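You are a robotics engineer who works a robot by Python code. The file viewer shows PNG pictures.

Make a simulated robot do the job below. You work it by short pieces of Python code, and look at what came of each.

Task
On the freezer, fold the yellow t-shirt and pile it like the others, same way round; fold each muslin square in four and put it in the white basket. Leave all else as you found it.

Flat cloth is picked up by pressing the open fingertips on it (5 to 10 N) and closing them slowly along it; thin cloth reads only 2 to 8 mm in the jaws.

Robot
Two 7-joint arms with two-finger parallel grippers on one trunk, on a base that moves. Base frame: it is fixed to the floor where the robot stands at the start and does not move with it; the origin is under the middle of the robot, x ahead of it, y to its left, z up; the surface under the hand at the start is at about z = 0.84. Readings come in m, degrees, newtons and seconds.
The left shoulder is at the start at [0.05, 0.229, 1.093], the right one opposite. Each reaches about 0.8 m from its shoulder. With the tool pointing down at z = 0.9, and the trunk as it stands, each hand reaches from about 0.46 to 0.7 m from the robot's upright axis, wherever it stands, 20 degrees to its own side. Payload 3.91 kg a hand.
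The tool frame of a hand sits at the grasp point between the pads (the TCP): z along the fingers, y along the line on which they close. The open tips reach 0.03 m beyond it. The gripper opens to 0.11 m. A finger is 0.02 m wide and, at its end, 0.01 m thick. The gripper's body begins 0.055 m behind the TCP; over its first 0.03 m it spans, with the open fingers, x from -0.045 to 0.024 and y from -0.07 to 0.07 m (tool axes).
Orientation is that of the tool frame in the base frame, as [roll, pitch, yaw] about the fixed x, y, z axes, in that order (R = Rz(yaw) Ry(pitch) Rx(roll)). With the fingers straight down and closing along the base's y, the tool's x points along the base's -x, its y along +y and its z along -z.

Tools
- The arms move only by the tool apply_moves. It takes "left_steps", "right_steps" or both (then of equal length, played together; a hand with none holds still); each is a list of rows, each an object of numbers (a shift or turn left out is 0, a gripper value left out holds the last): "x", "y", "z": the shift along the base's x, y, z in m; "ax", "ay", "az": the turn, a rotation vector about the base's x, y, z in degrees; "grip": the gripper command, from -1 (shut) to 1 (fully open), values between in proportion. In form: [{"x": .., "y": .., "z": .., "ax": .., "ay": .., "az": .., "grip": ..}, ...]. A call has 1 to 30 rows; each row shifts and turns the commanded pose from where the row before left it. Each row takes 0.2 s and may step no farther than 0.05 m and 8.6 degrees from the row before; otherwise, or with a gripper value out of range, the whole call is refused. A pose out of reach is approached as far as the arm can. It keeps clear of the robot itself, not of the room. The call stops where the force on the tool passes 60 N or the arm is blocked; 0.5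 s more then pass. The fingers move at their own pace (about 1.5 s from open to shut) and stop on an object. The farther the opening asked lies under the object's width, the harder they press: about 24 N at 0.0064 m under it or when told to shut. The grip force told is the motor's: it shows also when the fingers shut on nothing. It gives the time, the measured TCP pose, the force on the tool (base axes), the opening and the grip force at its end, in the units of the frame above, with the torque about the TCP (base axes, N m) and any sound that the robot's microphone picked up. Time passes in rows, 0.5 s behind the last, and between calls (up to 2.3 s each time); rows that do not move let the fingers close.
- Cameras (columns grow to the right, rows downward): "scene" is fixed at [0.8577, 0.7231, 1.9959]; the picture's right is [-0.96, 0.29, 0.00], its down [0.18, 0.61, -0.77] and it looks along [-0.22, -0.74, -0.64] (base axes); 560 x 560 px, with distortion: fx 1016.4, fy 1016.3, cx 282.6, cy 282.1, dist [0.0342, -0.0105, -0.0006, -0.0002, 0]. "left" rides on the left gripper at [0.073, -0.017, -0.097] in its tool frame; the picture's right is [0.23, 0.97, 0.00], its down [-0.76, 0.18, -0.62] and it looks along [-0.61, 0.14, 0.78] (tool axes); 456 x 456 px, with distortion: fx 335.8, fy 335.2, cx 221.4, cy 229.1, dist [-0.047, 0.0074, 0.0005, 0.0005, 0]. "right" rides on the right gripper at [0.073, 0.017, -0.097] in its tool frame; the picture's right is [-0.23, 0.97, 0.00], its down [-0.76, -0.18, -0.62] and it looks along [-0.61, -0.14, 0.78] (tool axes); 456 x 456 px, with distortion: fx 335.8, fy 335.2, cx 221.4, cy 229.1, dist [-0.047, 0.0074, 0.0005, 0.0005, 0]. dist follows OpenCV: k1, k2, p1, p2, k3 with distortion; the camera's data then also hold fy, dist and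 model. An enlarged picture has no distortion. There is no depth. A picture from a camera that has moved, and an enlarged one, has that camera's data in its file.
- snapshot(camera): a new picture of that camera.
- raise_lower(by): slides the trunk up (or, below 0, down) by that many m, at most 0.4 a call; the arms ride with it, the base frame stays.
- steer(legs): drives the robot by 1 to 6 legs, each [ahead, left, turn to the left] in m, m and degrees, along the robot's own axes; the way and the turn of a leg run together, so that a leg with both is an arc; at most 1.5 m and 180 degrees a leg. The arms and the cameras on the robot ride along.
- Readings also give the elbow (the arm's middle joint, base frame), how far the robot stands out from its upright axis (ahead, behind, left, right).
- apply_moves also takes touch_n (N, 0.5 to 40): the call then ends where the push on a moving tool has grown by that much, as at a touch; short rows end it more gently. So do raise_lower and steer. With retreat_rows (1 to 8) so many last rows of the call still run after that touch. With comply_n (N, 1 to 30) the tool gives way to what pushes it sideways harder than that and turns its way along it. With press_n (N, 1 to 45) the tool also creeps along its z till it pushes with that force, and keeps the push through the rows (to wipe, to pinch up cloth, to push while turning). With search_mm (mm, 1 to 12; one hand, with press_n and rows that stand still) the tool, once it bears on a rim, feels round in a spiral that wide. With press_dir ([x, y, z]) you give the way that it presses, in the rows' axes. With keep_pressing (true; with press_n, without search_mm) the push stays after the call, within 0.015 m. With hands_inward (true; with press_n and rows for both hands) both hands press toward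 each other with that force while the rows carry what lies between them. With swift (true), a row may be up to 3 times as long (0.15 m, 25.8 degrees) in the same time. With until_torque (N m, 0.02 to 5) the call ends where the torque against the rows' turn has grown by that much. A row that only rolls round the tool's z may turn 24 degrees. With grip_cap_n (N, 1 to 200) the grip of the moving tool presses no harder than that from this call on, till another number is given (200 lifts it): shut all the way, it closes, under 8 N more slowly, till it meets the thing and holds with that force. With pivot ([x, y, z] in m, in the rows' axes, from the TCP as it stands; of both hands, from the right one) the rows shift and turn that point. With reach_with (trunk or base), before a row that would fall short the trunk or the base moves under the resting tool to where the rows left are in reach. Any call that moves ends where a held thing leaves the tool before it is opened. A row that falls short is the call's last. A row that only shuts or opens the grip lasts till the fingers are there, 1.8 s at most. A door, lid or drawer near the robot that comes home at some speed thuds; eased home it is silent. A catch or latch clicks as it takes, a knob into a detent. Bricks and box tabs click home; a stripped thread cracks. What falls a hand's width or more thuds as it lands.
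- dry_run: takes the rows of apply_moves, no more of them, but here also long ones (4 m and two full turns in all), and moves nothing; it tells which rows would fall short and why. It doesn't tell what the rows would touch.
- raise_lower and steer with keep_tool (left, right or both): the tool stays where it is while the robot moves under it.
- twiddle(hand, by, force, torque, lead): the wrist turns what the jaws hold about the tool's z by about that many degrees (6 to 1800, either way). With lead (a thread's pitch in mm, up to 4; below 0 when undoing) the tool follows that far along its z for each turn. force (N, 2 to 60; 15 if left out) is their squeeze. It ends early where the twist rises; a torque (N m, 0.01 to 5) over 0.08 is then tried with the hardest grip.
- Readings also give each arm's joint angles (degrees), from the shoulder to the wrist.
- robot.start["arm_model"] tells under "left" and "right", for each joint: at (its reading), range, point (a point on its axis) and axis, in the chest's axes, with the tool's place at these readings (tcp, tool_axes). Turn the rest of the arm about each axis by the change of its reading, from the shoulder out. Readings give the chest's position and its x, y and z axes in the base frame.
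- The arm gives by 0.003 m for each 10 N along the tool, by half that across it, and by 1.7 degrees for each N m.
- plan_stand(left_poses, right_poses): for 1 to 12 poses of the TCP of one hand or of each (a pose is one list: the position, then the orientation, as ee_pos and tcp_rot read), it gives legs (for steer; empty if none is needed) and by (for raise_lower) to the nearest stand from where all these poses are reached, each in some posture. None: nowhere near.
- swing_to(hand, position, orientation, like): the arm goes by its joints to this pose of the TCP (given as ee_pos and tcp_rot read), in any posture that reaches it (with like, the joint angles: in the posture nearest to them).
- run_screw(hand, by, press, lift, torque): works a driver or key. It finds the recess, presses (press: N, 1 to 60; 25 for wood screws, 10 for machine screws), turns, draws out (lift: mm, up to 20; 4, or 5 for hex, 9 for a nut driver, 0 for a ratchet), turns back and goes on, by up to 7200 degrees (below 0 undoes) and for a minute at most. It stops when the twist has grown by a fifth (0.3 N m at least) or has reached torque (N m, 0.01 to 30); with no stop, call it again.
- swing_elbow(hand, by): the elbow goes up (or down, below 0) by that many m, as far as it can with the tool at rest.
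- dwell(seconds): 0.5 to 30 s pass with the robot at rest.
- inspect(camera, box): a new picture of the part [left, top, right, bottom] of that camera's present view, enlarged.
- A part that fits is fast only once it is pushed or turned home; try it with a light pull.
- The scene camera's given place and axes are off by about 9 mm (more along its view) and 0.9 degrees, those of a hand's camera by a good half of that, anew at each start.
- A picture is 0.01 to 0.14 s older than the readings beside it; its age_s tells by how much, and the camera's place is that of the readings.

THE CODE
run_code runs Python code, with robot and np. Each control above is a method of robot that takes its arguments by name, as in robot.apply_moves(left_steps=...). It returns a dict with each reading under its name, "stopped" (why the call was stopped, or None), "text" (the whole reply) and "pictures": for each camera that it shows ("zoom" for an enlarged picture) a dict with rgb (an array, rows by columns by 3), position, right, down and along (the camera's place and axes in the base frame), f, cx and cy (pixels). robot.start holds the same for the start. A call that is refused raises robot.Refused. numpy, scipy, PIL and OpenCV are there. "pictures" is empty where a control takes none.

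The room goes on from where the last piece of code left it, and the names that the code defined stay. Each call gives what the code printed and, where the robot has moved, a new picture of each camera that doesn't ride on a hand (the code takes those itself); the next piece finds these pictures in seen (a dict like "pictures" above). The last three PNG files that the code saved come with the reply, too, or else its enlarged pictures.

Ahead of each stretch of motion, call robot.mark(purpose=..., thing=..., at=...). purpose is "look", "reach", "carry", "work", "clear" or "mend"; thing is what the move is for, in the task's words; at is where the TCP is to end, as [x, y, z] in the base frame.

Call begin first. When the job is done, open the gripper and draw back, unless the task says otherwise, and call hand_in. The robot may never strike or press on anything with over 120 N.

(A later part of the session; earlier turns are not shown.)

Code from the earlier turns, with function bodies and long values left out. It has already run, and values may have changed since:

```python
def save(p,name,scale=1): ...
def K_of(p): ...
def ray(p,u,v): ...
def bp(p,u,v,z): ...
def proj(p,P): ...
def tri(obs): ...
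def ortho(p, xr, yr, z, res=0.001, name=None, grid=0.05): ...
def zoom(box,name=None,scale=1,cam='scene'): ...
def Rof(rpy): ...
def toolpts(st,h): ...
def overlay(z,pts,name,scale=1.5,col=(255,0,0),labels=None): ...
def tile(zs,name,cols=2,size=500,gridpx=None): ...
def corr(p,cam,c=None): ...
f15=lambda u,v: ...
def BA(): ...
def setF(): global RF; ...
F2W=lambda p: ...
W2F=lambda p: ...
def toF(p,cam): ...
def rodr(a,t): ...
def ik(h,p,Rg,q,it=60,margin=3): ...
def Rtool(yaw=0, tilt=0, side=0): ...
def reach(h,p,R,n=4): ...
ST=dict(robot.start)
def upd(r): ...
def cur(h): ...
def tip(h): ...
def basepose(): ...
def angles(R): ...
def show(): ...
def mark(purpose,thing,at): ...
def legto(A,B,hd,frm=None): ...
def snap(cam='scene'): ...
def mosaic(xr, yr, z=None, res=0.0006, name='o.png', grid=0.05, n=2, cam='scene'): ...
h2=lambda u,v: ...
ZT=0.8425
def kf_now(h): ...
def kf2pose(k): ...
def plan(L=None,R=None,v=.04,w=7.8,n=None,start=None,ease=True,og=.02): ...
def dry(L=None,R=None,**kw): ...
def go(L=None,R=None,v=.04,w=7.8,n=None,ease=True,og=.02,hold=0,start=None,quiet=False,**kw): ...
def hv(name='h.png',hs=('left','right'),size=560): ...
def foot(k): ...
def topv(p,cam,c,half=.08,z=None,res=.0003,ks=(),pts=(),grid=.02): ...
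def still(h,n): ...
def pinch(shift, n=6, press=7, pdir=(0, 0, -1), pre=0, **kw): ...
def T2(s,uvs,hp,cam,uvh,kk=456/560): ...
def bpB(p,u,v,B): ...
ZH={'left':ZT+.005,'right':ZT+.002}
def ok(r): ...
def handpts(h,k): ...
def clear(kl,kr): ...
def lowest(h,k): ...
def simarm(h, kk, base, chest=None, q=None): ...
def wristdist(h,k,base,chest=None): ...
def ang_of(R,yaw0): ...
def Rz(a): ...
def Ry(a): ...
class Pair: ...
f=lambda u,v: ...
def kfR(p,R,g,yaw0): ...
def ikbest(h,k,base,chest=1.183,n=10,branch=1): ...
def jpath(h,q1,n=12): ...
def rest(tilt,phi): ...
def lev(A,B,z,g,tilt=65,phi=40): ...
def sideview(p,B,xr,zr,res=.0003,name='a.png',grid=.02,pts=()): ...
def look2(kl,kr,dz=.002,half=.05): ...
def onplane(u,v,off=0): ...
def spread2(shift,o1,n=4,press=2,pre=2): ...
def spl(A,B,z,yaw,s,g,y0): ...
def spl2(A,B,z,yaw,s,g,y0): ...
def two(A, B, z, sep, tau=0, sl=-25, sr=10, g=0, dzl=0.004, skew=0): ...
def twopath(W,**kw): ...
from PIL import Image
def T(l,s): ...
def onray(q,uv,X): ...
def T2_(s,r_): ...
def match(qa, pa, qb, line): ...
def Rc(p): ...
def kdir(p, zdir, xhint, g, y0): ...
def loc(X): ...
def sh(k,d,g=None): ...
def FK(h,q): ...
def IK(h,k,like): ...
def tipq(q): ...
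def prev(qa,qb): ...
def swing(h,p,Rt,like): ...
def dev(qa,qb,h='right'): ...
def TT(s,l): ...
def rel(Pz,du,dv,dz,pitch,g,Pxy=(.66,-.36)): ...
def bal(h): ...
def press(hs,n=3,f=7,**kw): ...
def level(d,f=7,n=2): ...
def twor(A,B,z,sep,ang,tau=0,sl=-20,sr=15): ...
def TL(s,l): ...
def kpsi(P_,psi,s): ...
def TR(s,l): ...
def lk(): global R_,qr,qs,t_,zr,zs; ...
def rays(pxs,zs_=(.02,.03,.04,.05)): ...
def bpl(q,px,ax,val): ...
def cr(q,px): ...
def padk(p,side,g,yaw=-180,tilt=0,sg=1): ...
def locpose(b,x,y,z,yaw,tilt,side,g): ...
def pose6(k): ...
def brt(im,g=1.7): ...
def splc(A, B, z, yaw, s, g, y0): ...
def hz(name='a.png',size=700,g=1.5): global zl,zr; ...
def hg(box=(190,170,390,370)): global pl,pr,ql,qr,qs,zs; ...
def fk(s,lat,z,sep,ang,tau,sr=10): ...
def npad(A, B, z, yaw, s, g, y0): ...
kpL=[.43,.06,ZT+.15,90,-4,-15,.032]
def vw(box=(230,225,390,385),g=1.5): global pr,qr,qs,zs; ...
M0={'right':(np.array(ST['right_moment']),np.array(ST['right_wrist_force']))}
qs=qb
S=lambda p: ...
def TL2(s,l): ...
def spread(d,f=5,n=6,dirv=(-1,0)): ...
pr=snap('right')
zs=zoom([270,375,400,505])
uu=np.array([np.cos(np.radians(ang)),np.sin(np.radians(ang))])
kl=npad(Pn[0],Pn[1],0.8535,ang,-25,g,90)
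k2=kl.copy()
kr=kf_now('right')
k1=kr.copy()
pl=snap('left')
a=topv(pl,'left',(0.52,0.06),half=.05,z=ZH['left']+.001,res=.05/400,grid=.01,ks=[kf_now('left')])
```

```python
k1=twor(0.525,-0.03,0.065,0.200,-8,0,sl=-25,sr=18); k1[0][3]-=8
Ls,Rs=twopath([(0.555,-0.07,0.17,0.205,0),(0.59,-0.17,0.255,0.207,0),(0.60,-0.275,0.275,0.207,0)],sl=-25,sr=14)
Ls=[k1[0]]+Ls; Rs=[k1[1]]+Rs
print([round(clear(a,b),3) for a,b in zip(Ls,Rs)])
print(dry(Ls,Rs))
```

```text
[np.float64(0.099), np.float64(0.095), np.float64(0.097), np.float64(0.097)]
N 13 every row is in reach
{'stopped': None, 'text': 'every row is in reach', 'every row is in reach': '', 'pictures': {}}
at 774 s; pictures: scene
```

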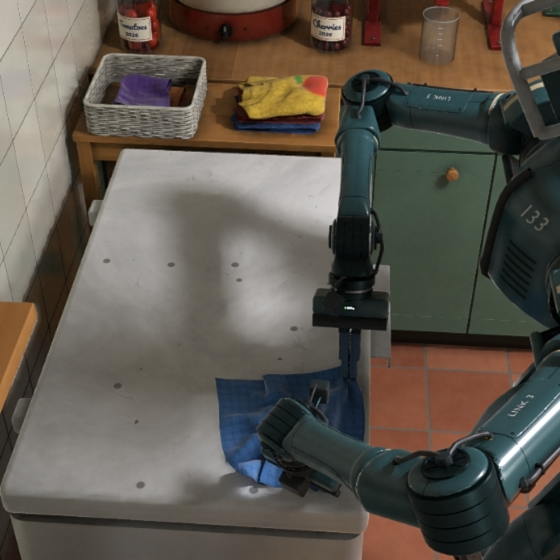

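```python
mark('carry','blue muslin square',(Ls[-1][:3]+Rs[-1][:3])/2)
go(Ls,Rs,v=.028,hold=1)
hg((180,150,400,370))
```

```text
t 778.2 stopped None base [ 0.159 -0.12   0.3  ] chest 1.1876 out [0.5, 0.3, 0.38, 0.55]
  left tip [ 0.6001 -0.1715  1.1247] ang [ 90.1  -0.1 -24.7] F [0.6 0.4 0. ] w 0.002 gf 23.7 q [119.0, 19.1, -102.5, 91.4, -52.8, 64.6, -24.1] el [0.47 0.19 1.33]
  right tip [ 0.6006 -0.3793  1.122 ] ang [-90.   -0.   14.1] F [ 0.3 -0.6 -0.6] w 0.0014 gf 24.0 q [105.4, 60.1, -82.9, 99.6, -68.0, 99.0, -45.4] el [ 0.38 -0.61  1.24]
at 778 s; pictures: scene, a.png
```

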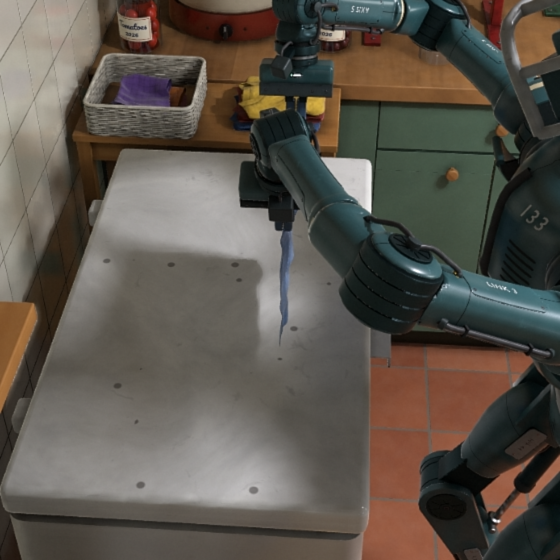

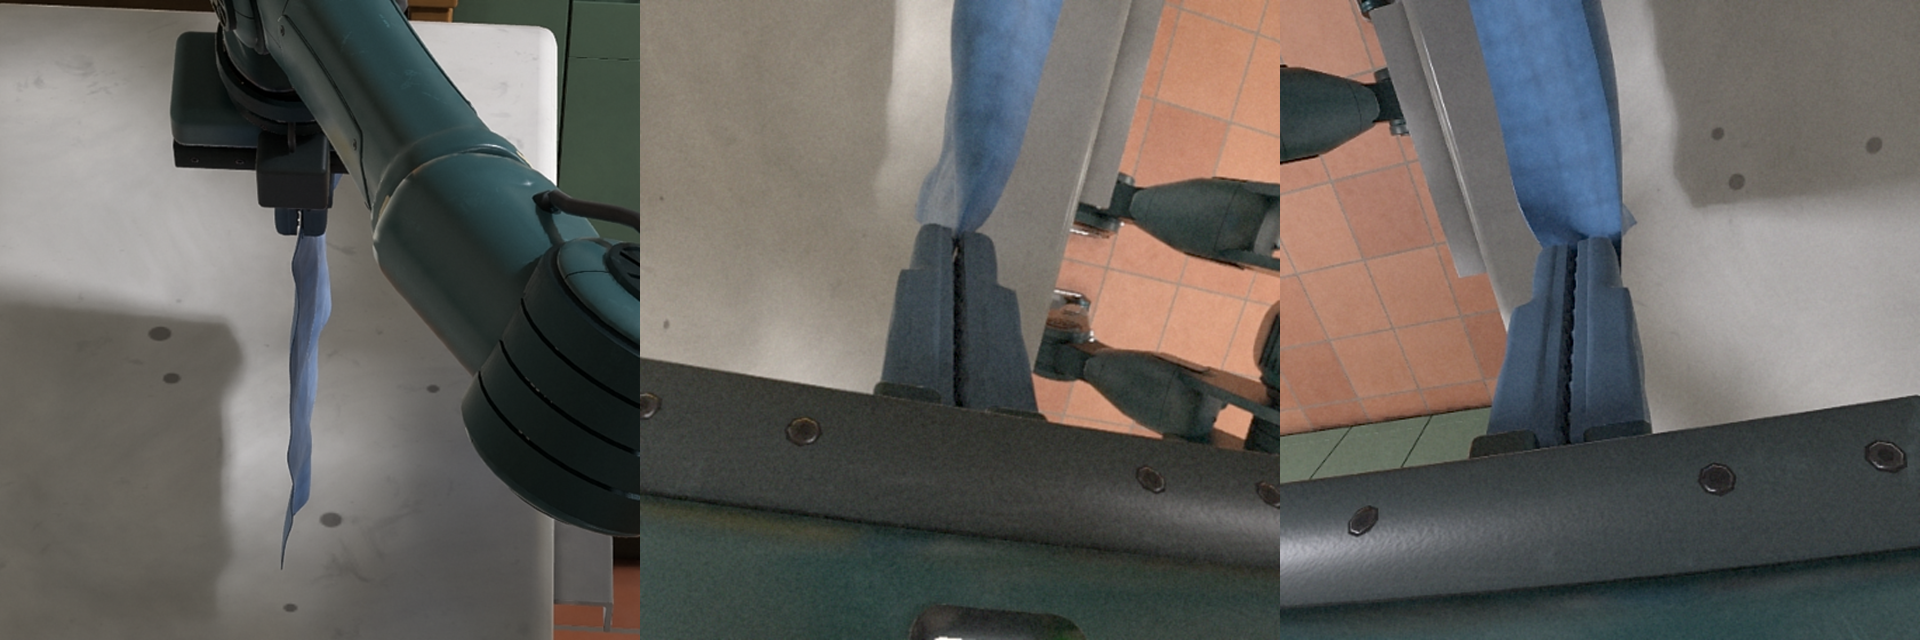

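```python
print(zs['rgb'].shape, qs.keys())
def rayF(q,u,v):
    d=np.array(q['along'])+np.array(q['right'])*(u-q['cx'])/q['f']+np.array(q['down'])*(v-q['cy'])/q['f']; return np.array(q['position']),d
N=zs['rgb'].shape[0]
o,d=rayF(qs,282*N/640,570*N/640)
for B in(-0.15,-0.157,-0.165): 
    P=o+d*(B-o[1])/d[1]; print(P, P[2]-ZT, 0.275-(P[2]-ZT))
try: print(TL((282,570),(920-640,212)))
except Exception as e: print(e)
```

```text
(560, 560, 3) dict_keys(['position', 'right', 'down', 'along', 'f', 'cx', 'cy', 'age_s', 'rgb'])
[ 0.61129607 -0.15        0.90336029] 0.060860286656157614 0.2141397133438424
[ 0.61175498 -0.157       0.89661668] 0.054116682683964745 0.22088331731603528
[ 0.61227945 -0.165       0.88890971] 0.046409706715744514 0.2285902932842555
(array([ 0.74367173, -0.16590231,  1.17536689]), 0.09498287465636536)
at 778 s; pictures: none, as the robot has not moved
```

```python
Lh=0.22; Bc=-0.275; sp_=0.207; sr_=14
W=[(0.52,Bc,Lh+.05,sp_,-1),(0.45,Bc,Lh+.04,sp_,-7),(0.422,Bc,Lh+.015,sp_,-11),(0.426,Bc,Lh-.015,sp_,-10)]
Ls,Rs=twopath(W,sl=-25,sr=sr_)
dry(Ls,Rs)
mark('work','blue muslin square',[0.426,Bc,ZT+Lh-.015])
go(Ls,Rs,v=.025,hold=1)
hg((230,170,430,370))
```

```text
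N 7 every row is in reach
t 781.4 stopped None base [ 0.159 -0.12   0.3  ] chest 1.1861 out [0.37, 0.3, 0.39, 0.6]
  left tip [ 0.426  -0.1711  1.0582] ang [ 94.1  -9.1 -25.4] F [0.3 0.2 0.5] w 0.002 gf 24.0 q [122.7, 22.4, -106.2, 124.3, -55.0, 46.4, -0.2] el [0.46 0.21 1.34]
  right tip [ 0.4257 -0.3776  1.0527] ang [-92.7  -9.5  14.3] F [ 0.2 -0.2 -0.5] w 0.0013 gf 23.9 q [101.5, 82.7, -84.1, 134.2, -60.5, 95.4, -33.1] el [ 0.27 -0.65  1.2 ]
at 782 s; pictures: scene, a.png
```

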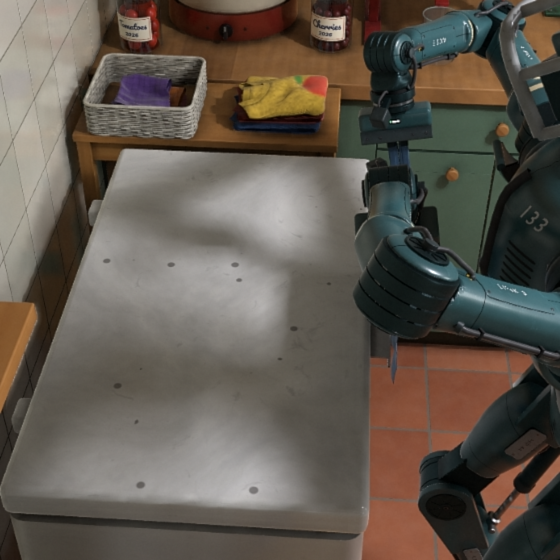

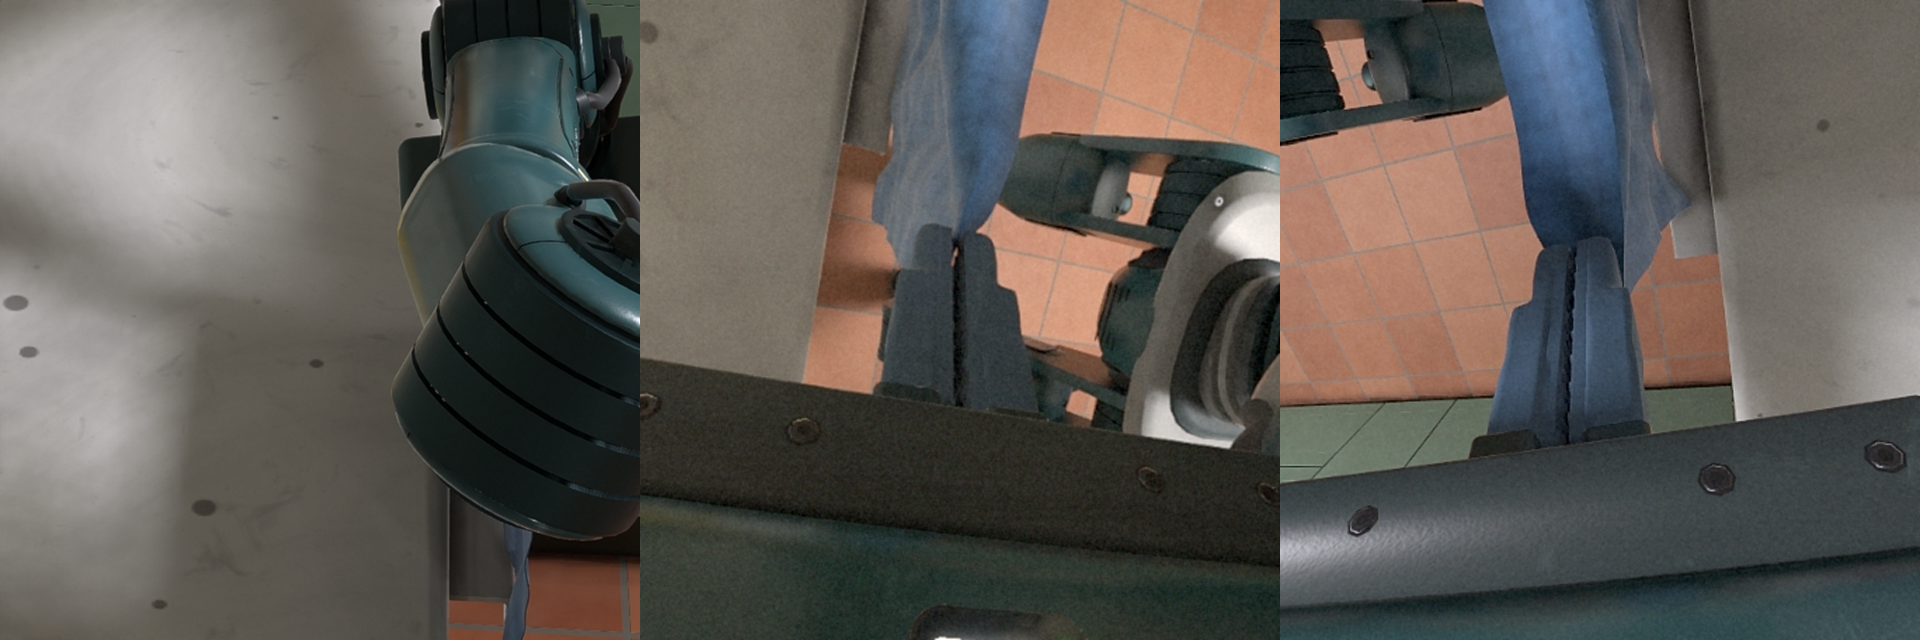

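```python
W=[(0.436,Bc,Lh-.025,sp_,-9),(0.474,Bc,Lh-.037,sp_,-4),(0.53,Bc,Lh-.054,sp_,3),(0.605,Bc,Lh-.086,sp_,10),(0.70,Bc,.092,sp_,14)]
Ls,Rs=twopath(W,sl=-25,sr=sr_)
mark('work','blue muslin square',[0.70,Bc,ZT+.092])
go(Ls,Rs,v=.02,hold=1)
hg((200,170,400,370))
```

```text
t 785.4 stopped None base [ 0.159 -0.12   0.3  ] chest 1.1873 out [0.58, 0.3, 0.35, 0.54]
  left tip [ 0.6993 -0.1713  0.9457] ang [ 84.2  12.8 -25.5] F [0.8 0.2 0. ] w 0.002 gf 23.9 q [103.6, 12.9, -118.3, 83.5, -73.6, 38.9, -28.8] el [0.51 0.16 1.25]
  right tip [ 0.6999 -0.3785  0.9396] ang [-86.4  13.2  14.4] F [-0.  -0.5 -0.5] w 0.0013 gf 24.0 q [87.7, 56.7, -94.1, 93.4, -88.1, 64.8, -55.7] el [ 0.4  -0.6   1.18]
at 785 s; pictures: scene, a.png
```

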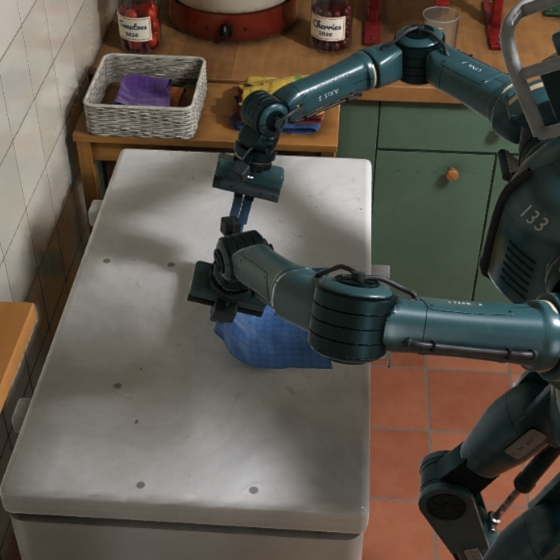

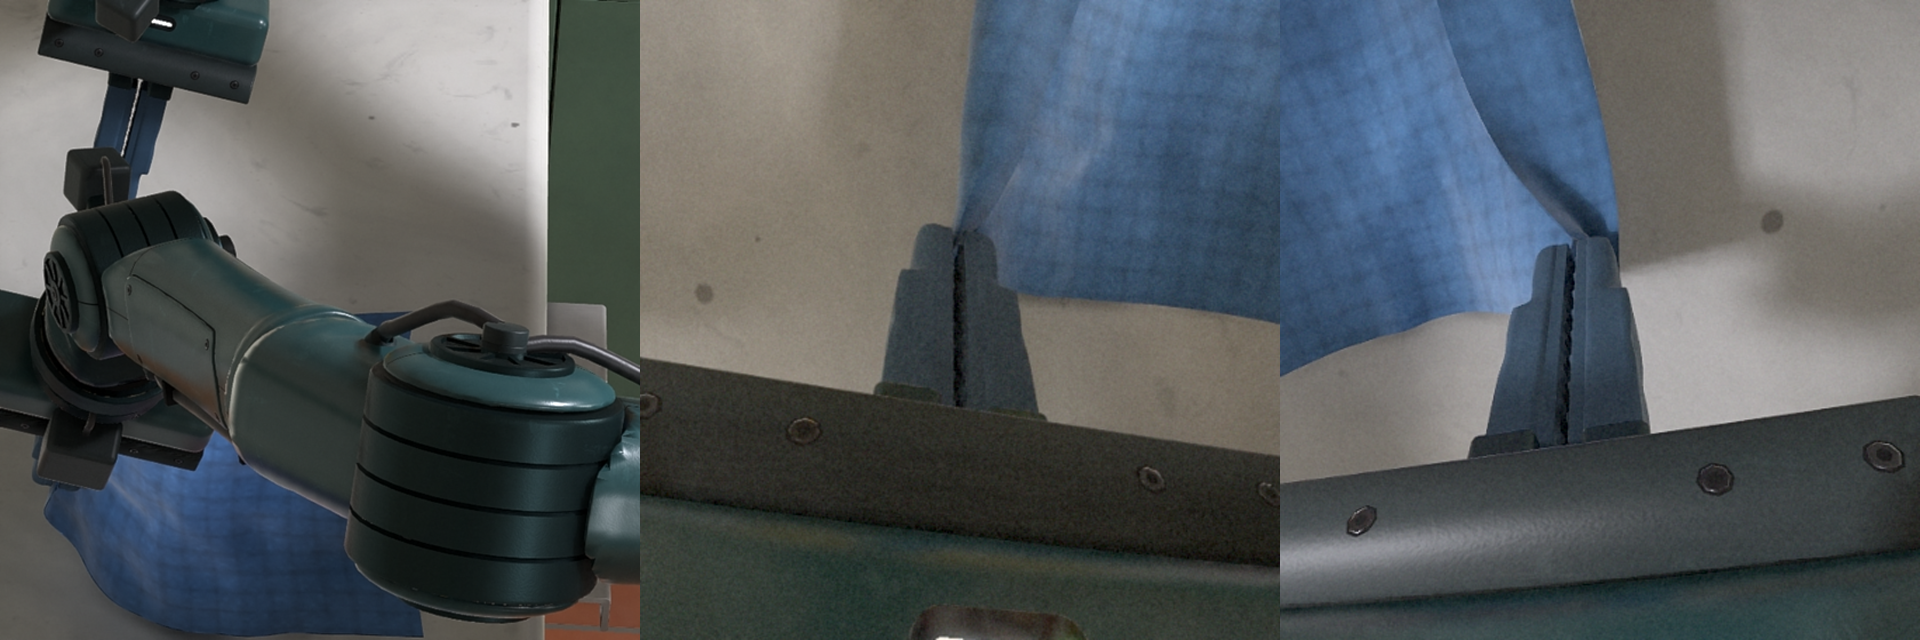

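```python
q,im=mosaic((0.47,0.75),(-0.44,-0.11),z=ZT+.002,res=.0004,name='o.png',grid=.02)
N=zs['rgb'].shape[0]
cl=bpl(qs,(423*N/640,637*N/640),2,ZT+.002); cr=bpl(qs,(411*N/640,313*N/640),2,ZT+.002); print(cl,cr,np.linalg.norm(cl-cr))
tile([brt(topv(pl,'left',(0.62,-0.2),half=.12,z=ZH['left'],res=.0004,grid=.02),1.3),brt(topv(pr,'right',(0.62,-0.35),half=.12,z=ZH['right'],res=.0004,grid=.02),1.3)],'b.png',size=600)
```

```text
[ 0.52396691 -0.16486156  0.8445    ] [ 0.53791203 -0.41777755  0.8445    ] 0.2533001447134299
at 785 s; pictures: o.png, b.png
```

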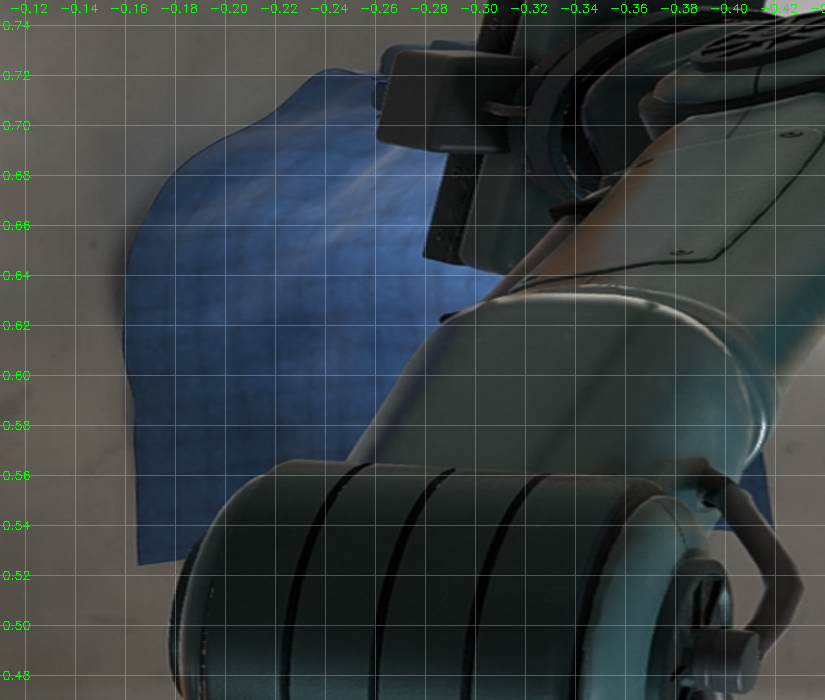

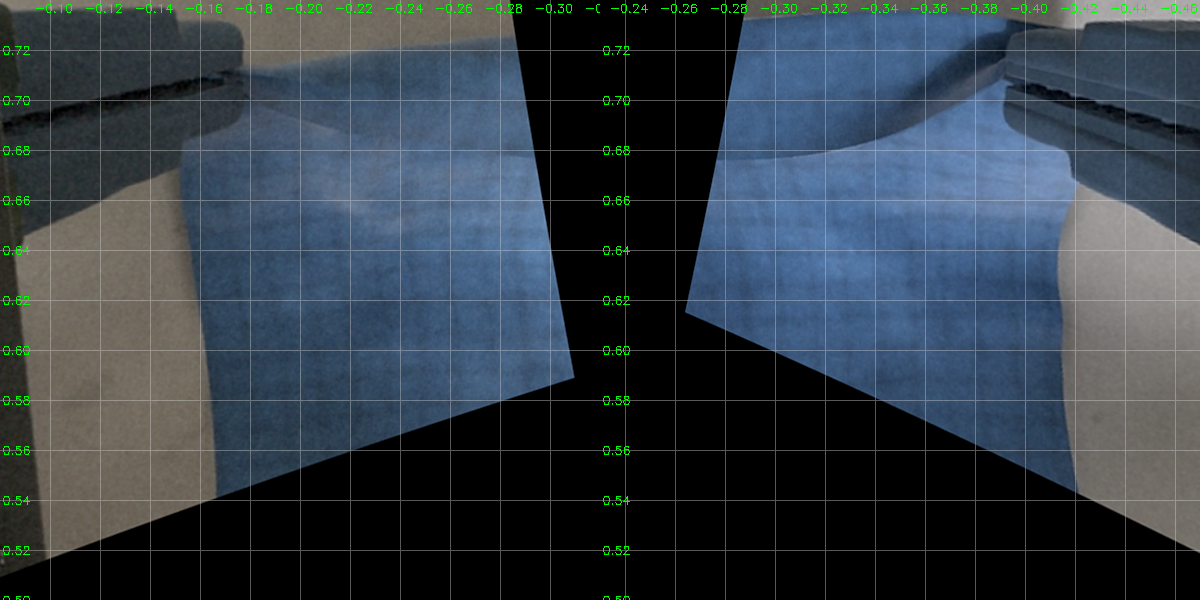

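```python
H0=np.array([0.531,-0.2925]); ang=3.2; u_=np.array([np.cos(np.radians(ang)),np.sin(np.radians(ang))]); n_=np.array([-u_[1],u_[0]])
X=[fk(.122,.004,.086,.208,ang,7,sr=14),fk(.084,.002,.066,.209,ang,0,sr=14),fk(.053,.001,.040,.21,ang,-4,sr=14)]
Ls=[x[0] for x in X]; Rs=[x[1] for x in X]
mark('work','blue muslin square',(Ls[-1][:3]+Rs[-1][:3])/2)
go(Ls,Rs,v=.018,hold=1)
X=fk(.028,.001,.008,.21,ang,0,sr=14); look2(X[0],X[1],half=.06);
Image.fromarray(brt(np.array(Image.open('a.png')),1.4)).save('a.png')
```

```text
t 787.6 stopped None base [ 0.159 -0.12   0.3  ] chest 1.1869 out [0.5, 0.3, 0.35, 0.56]
  left tip [ 0.5783 -0.1843  0.8929] ang [ 94.6  -2.2 -25.3] F [ 0.6 -0.2  0.2] w 0.002 gf 24.1 q [100.6, 13.2, -120.5, 96.2, -69.6, 37.6, -16.0] el [0.51 0.16 1.23]
  right tip [ 0.5897 -0.3938  0.8871] ang [-88.1  -4.3  13.7] F [ 0.3 -0.4 -0.5] w 0.0013 gf 24.3 q [82.8, 63.5, -96.5, 101.9, -82.1, 73.0, -56.4] el [ 0.37 -0.62  1.16]
at 788 s; pictures: scene, h.png, a.png
```

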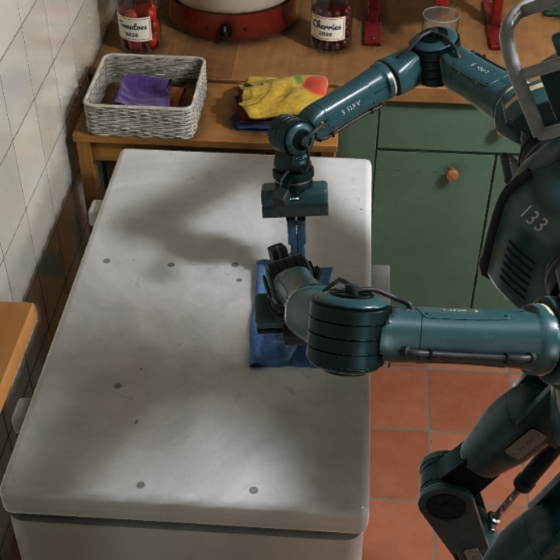

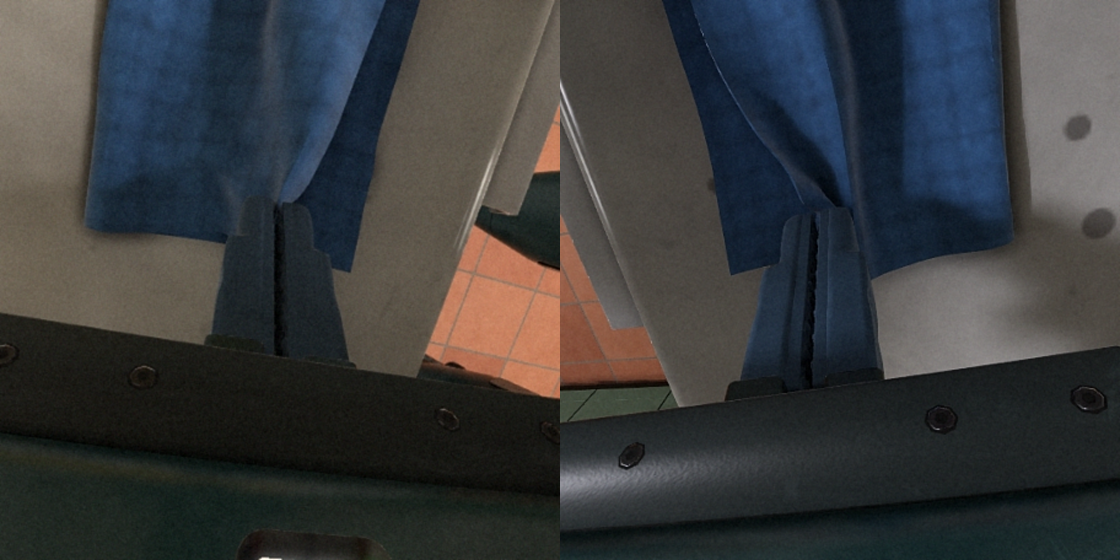

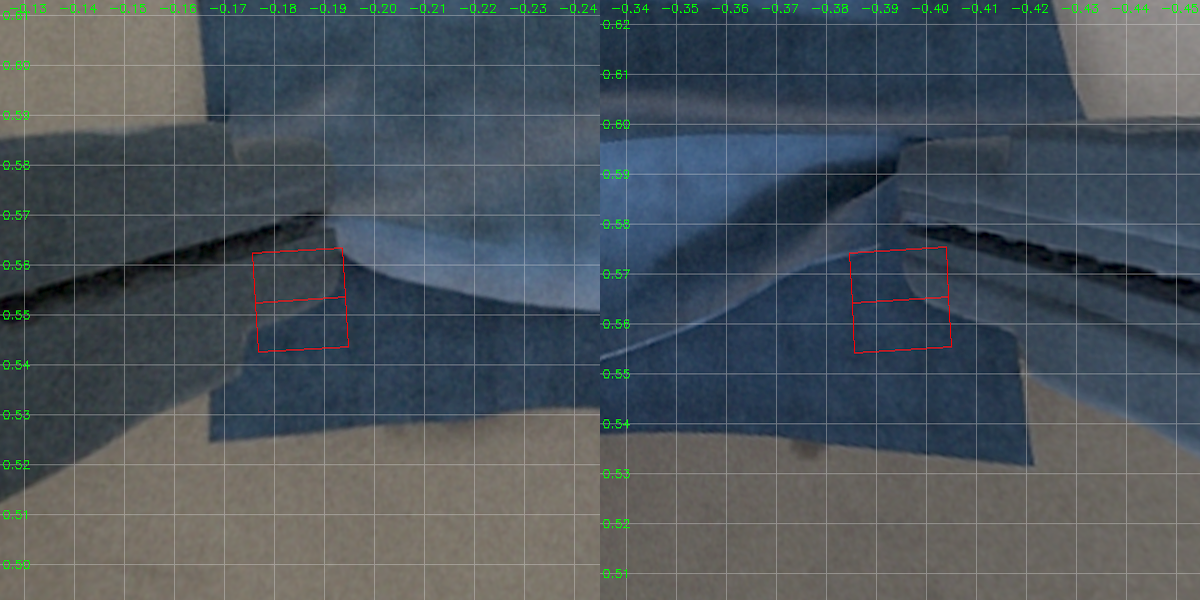

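```python
H0=np.array([0.5285,-0.2925]); ang=2.0; u_=np.array([np.cos(np.radians(ang)),np.sin(np.radians(ang))]); n_=np.array([-u_[1],u_[0]])
X=[fk(.035,.001,.026,.212,ang,-3,sr=14),fk(.029,.001,.008,.212,ang,0,sr=14)]
Ls=[x[0] for x in X]; Rs=[x[1] for x in X]
mark('work','blue muslin square',(Ls[-1][:3]+Rs[-1][:3])/2)
go(Ls,Rs,v=.012,hold=1)
look2(Ls[-1],Rs[-1],half=.06);
Image.fromarray(brt(np.array(Image.open('a.png')),1.4)).save('a.png')
```

```text
t 789.2 stopped None base [ 0.159 -0.12   0.3  ] chest 1.1875 out [0.46, 0.3, 0.33, 0.58]
  left tip [ 0.5531 -0.1845  0.8617] ang [ 91.7   0.4 -24.9] F [0.8 0.3 0.6] w 0.002 gf 23.7 q [101.7, 10.0, -127.4, 101.7, -81.2, 28.6, -4.8] el [0.51 0.15 1.24]
  right tip [ 0.5616 -0.3963  0.8557] ang [-88.1  -0.7  14. ] F [ 0.2 -0.6 -0.4] w 0.0013 gf 23.7 q [80.1, 68.5, -100.5, 109.5, -88.5, 64.1, -53.4] el [ 0.34 -0.63  1.16]
at 789 s; pictures: scene, h.png, a.png
```

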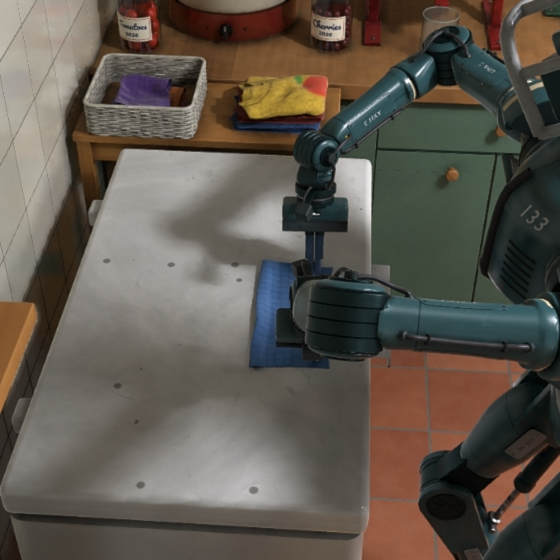

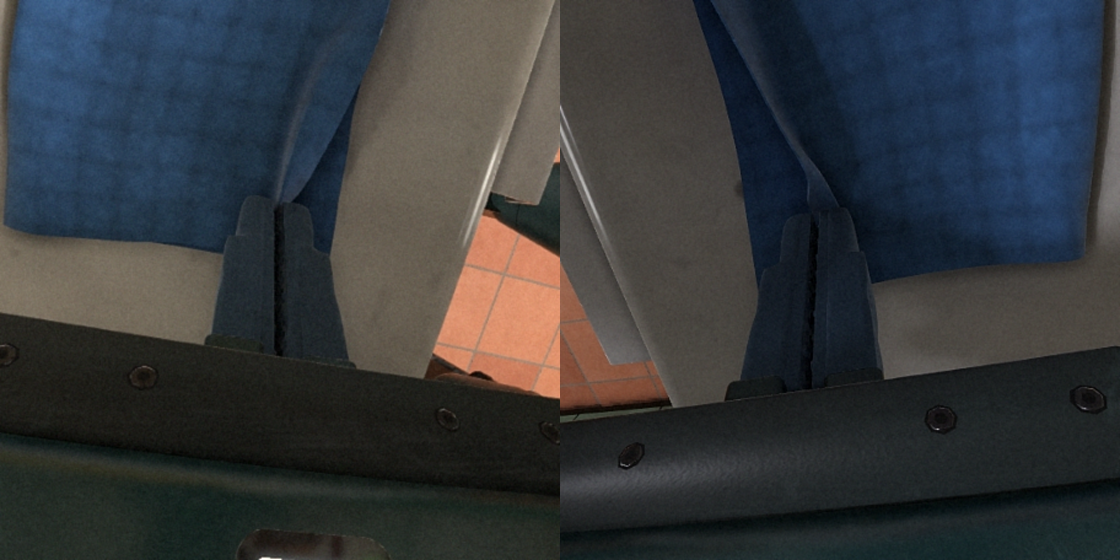

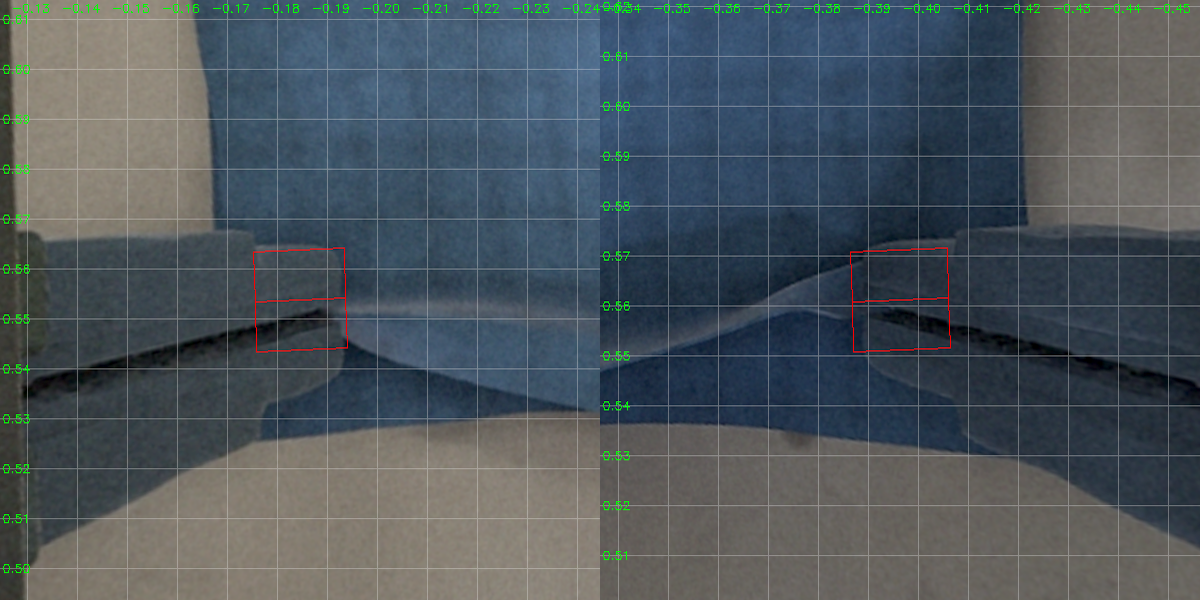

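```python
kl,kr=Ls[-1].copy(),Rs[-1].copy()
a=[k.copy() for k in (kl,kr)]
for k in a: k[:2]-=.013*u_; k[6]=.028
b=[k.copy() for k in a]
for k in b: k[2]+=.02; k[:2]-=.002*u_; k[6]=.03
c=[k.copy() for k in b]
for k in c: k[2]+=.045; k[6]=.032
mark('clear','blue muslin square',(c[0][:3]+c[1][:3])/2)
go([a[0]],[a[1]],n=4,quiet=True,grip_cap_n=200)
go([b[0],c[0]],[b[1],c[1]],v=.02,hold=1)
pl,pr=hv()
tile([brt(topv(pl,'left',(0.585,-0.22),half=.085,z=ZH['left']+.002,res=.0003,grid=.02),1.4),brt(topv(pr,'right',(0.585,-0.37),half=.085,z=ZH['right']+.002,res=.0003,grid=.02),1.4)],'a.png',size=700)
```

```text
t 791.9 stopped None base [ 0.159 -0.12   0.3  ] chest 1.1862 out [0.44, 0.3, 0.35, 0.58]
  left tip [ 0.5389 -0.1844  0.9259] ang [ 91.8   1.2 -25.3] F [0.4 0.4 0.4] w 0.0313 gf 0.1 q [110.5, 12.9, -123.5, 109.1, -77.4, 32.1, -1.9] el [0.5  0.16 1.28]
  right tip [ 0.5464 -0.3973  0.9202] ang [-88.2  -0.6  14.1] F [ 0.  -0.9 -0.6] w 0.0308 gf 0.0 q [85.7, 73.5, -95.3, 116.3, -84.2, 73.1, -50.9] el [ 0.32 -0.64  1.18]
at 792 s; pictures: scene, h.png, a.png
```

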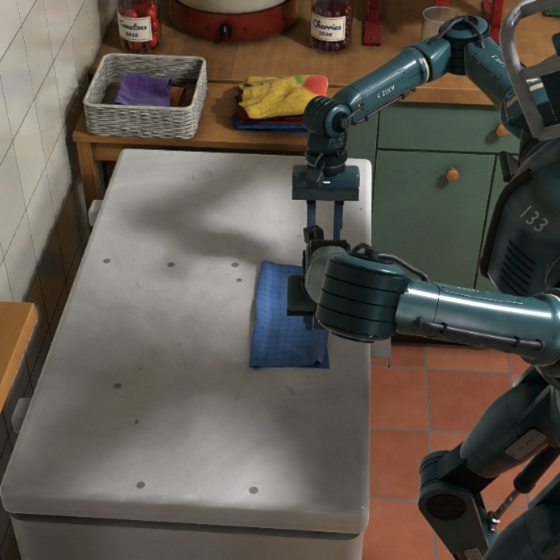

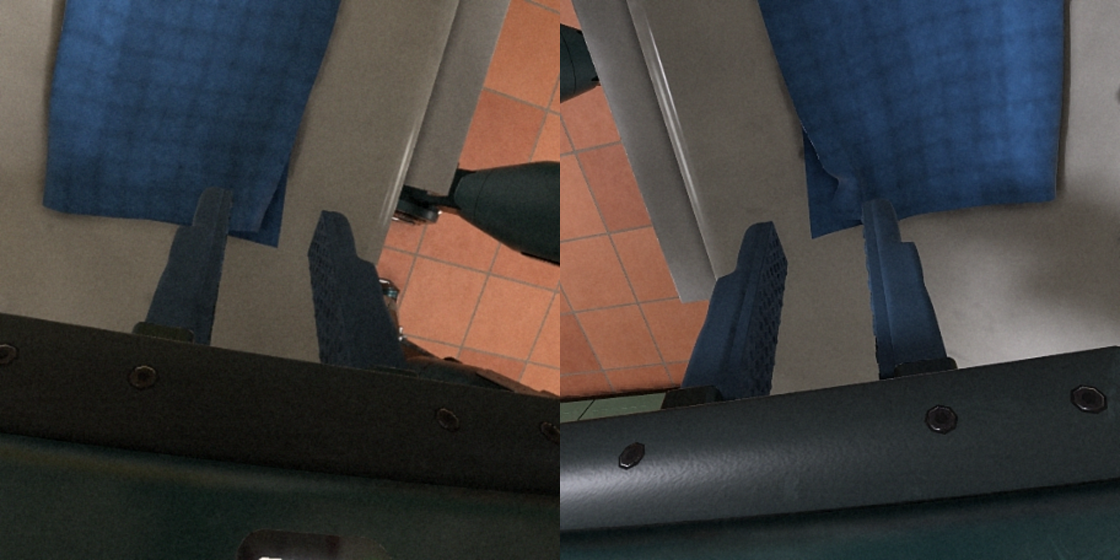

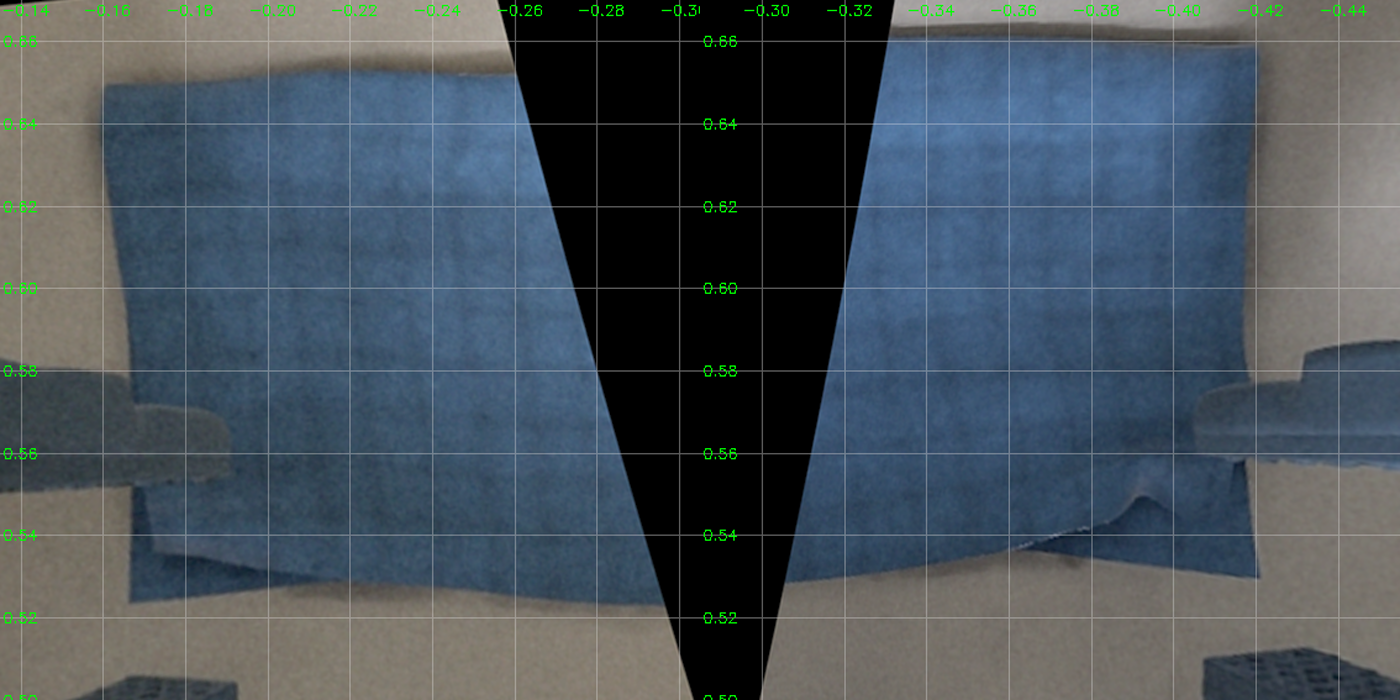

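```python
kh=np.array([0.594,-0.408,ZT+.05,-178.5,0,1.5,.044])
km=np.array([0.575,-0.405,ZT+.085,-135,0,7,.038])
kl1=np.array([0.50,-0.09,ZT+.13,90,-2,-20,.032])
print(dry([kl1,kpL],[km,kh]))
```

```text
N 13 every row is in reach
{'stopped': None, 'text': 'every row is in reach', 'every row is in reach': '', 'pictures': {}}
at 792 s; pictures: scene
```

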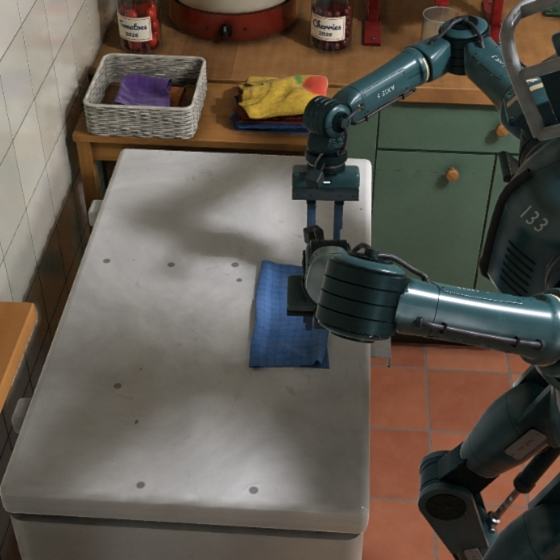

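```python
kh[2]=ZT+.035
mark('reach','blue muslin square',kh[:3])
go([kl1,kpL],[km,kh],v=.035,hold=2)
M0['right']=(np.array(ST['right_moment']),np.array(ST['right_wrist_force']))
vw((230,230,390,390))
kp=kh.copy(); kp[2]=ZT+.005
tile([brt(topv(pr,'right',(0.594,-0.40),half=.075,z=ZH['right']+.002,res=.0002,grid=.01,ks=[kp]),1.4),brt(zoom([110,80,330,300],cam='right')['rgb'],1.5)],'b.png',size=750)
```

```text
t 795.0 stopped None base [ 0.159 -0.12   0.3  ] chest 1.1875 out [0.53, 0.3, 0.57, 0.56]
  left tip [0.4291 0.0592 0.9924] ang [ 90.1  -4.2 -15. ] F [ 0.5 -0.2  0.5] w 0.0313 gf 0.1 q [125.3, 66.6, -123.8, 142.0, -72.6, 66.7, -23.0] el [0.33 0.39 1.26]
  right tip [ 0.5944 -0.4077  0.8772] ang [-1.786e+02  1.000e-01  1.600e+00] F [ 0.4 -0.4 -0.3] w 0.0446 gf 0.1 q [84.5, 61.2, -99.7, 106.2, -95.6, 75.6, 44.6] el [ 0.38 -0.61  1.17]
at 795 s; pictures: scene, a.png, b.png
```

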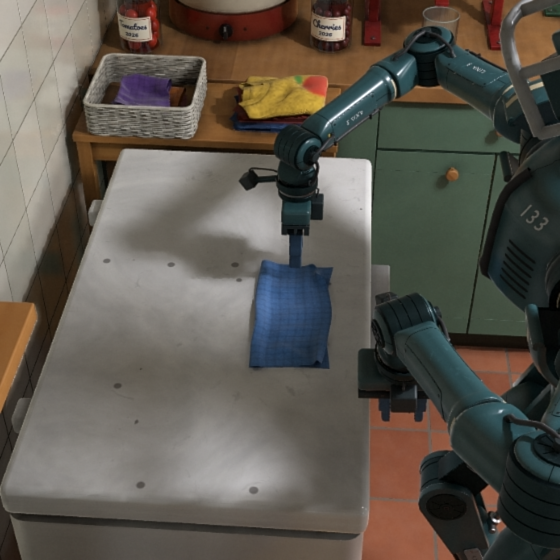

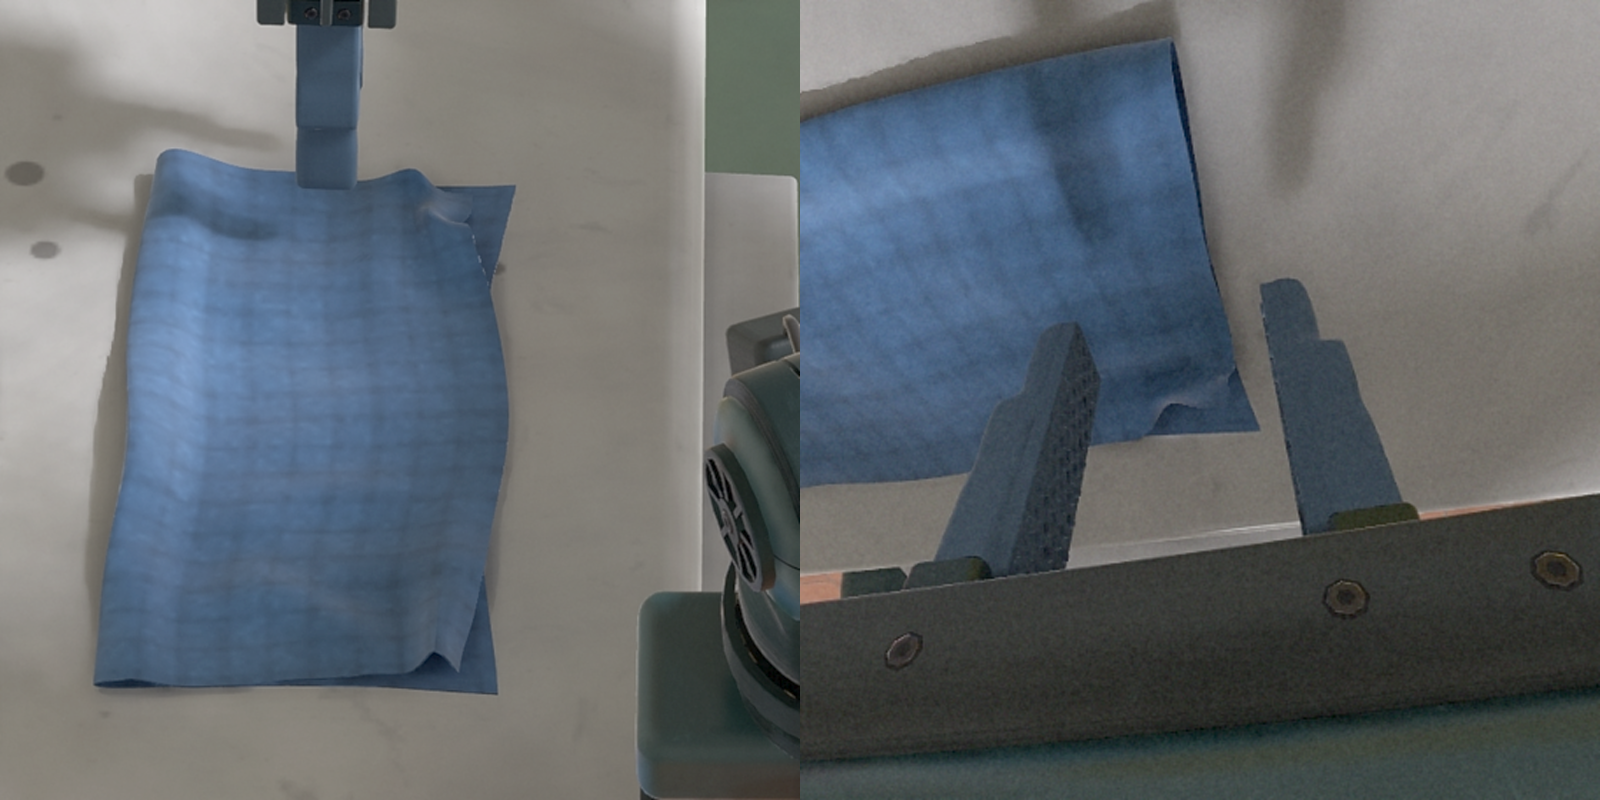

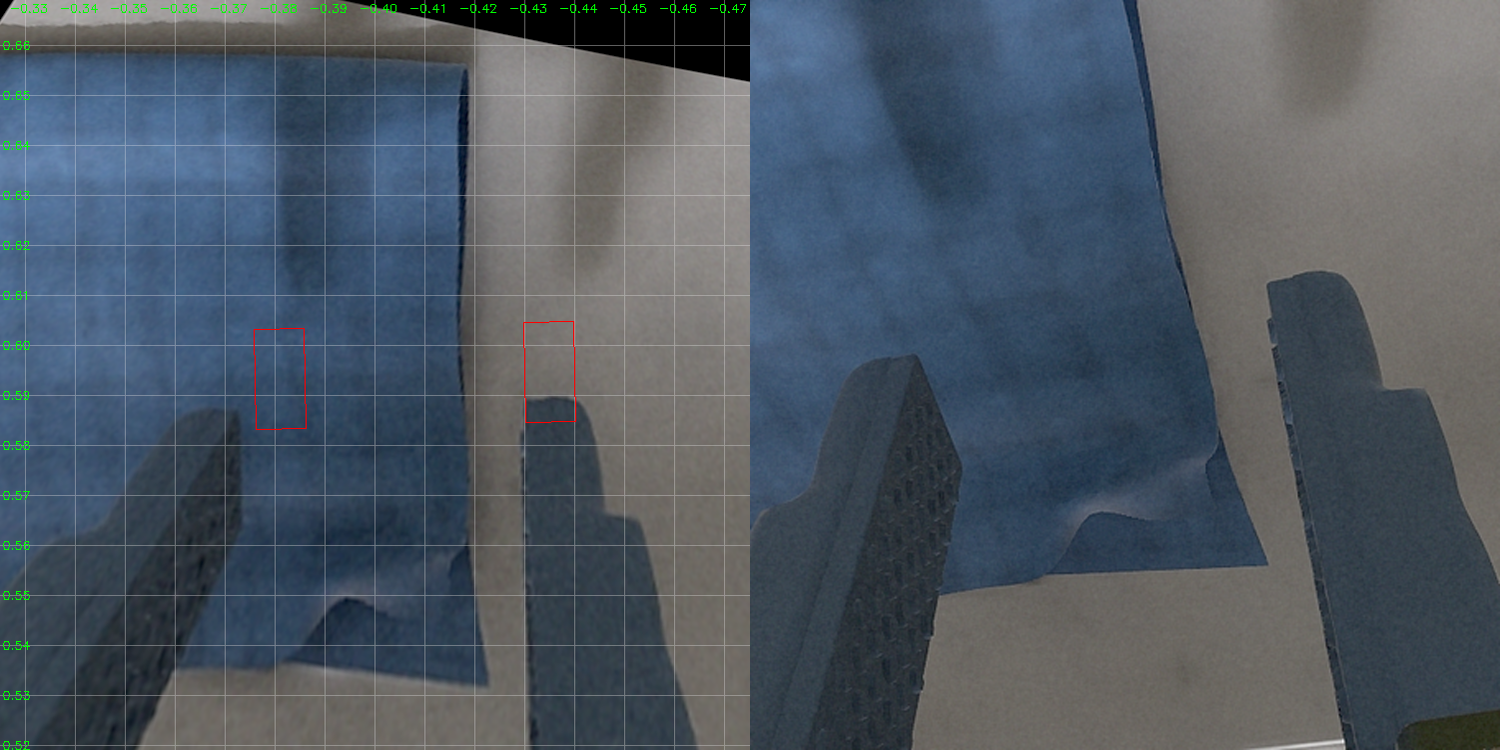

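```python
kp=np.array([0.595,-0.403,0.8485,-179.5,0,2.0,.041])
mark('reach','blue muslin square',kp[:3])
go(R=[kp],v=.012,quiet=True)
press(['right'],n=5,f=8); show(); bal('right')
tile([brt(zoom([110,80,330,300],cam='right')['rgb'],1.5)],'b.png',size=750,cols=1)
```

```text
t 797.4 stopped None base [ 0.159 -0.12   0.3  ] chest 1.1874 out [0.53, 0.3, 0.57, 0.55]
  left tip [0.4287 0.0594 0.9924] ang [ 90.1  -4.2 -14.9] F [ 0.8 -0.   0.5] w 0.0313 gf 0.1 q [125.3, 66.4, -123.8, 142.0, -72.6, 66.6, -22.9] el [0.33 0.39 1.26]
  right tip [ 0.5944 -0.4033  0.8464] ang [-1.796e+02  1.000e-01  1.700e+00] F [-2.2 -1.6  8.3] w 0.0418 gf 0.0 q [80.7, 59.4, -100.7, 104.1, -98.2, 71.9, 46.1] el [ 0.38 -0.61  1.16]
right Fz 8.6 centre of pressure along tool y 0.0187 finger at 0.0255 y [ 0.01 -1.   -0.03]
at 797 s; pictures: scene, b.png
```

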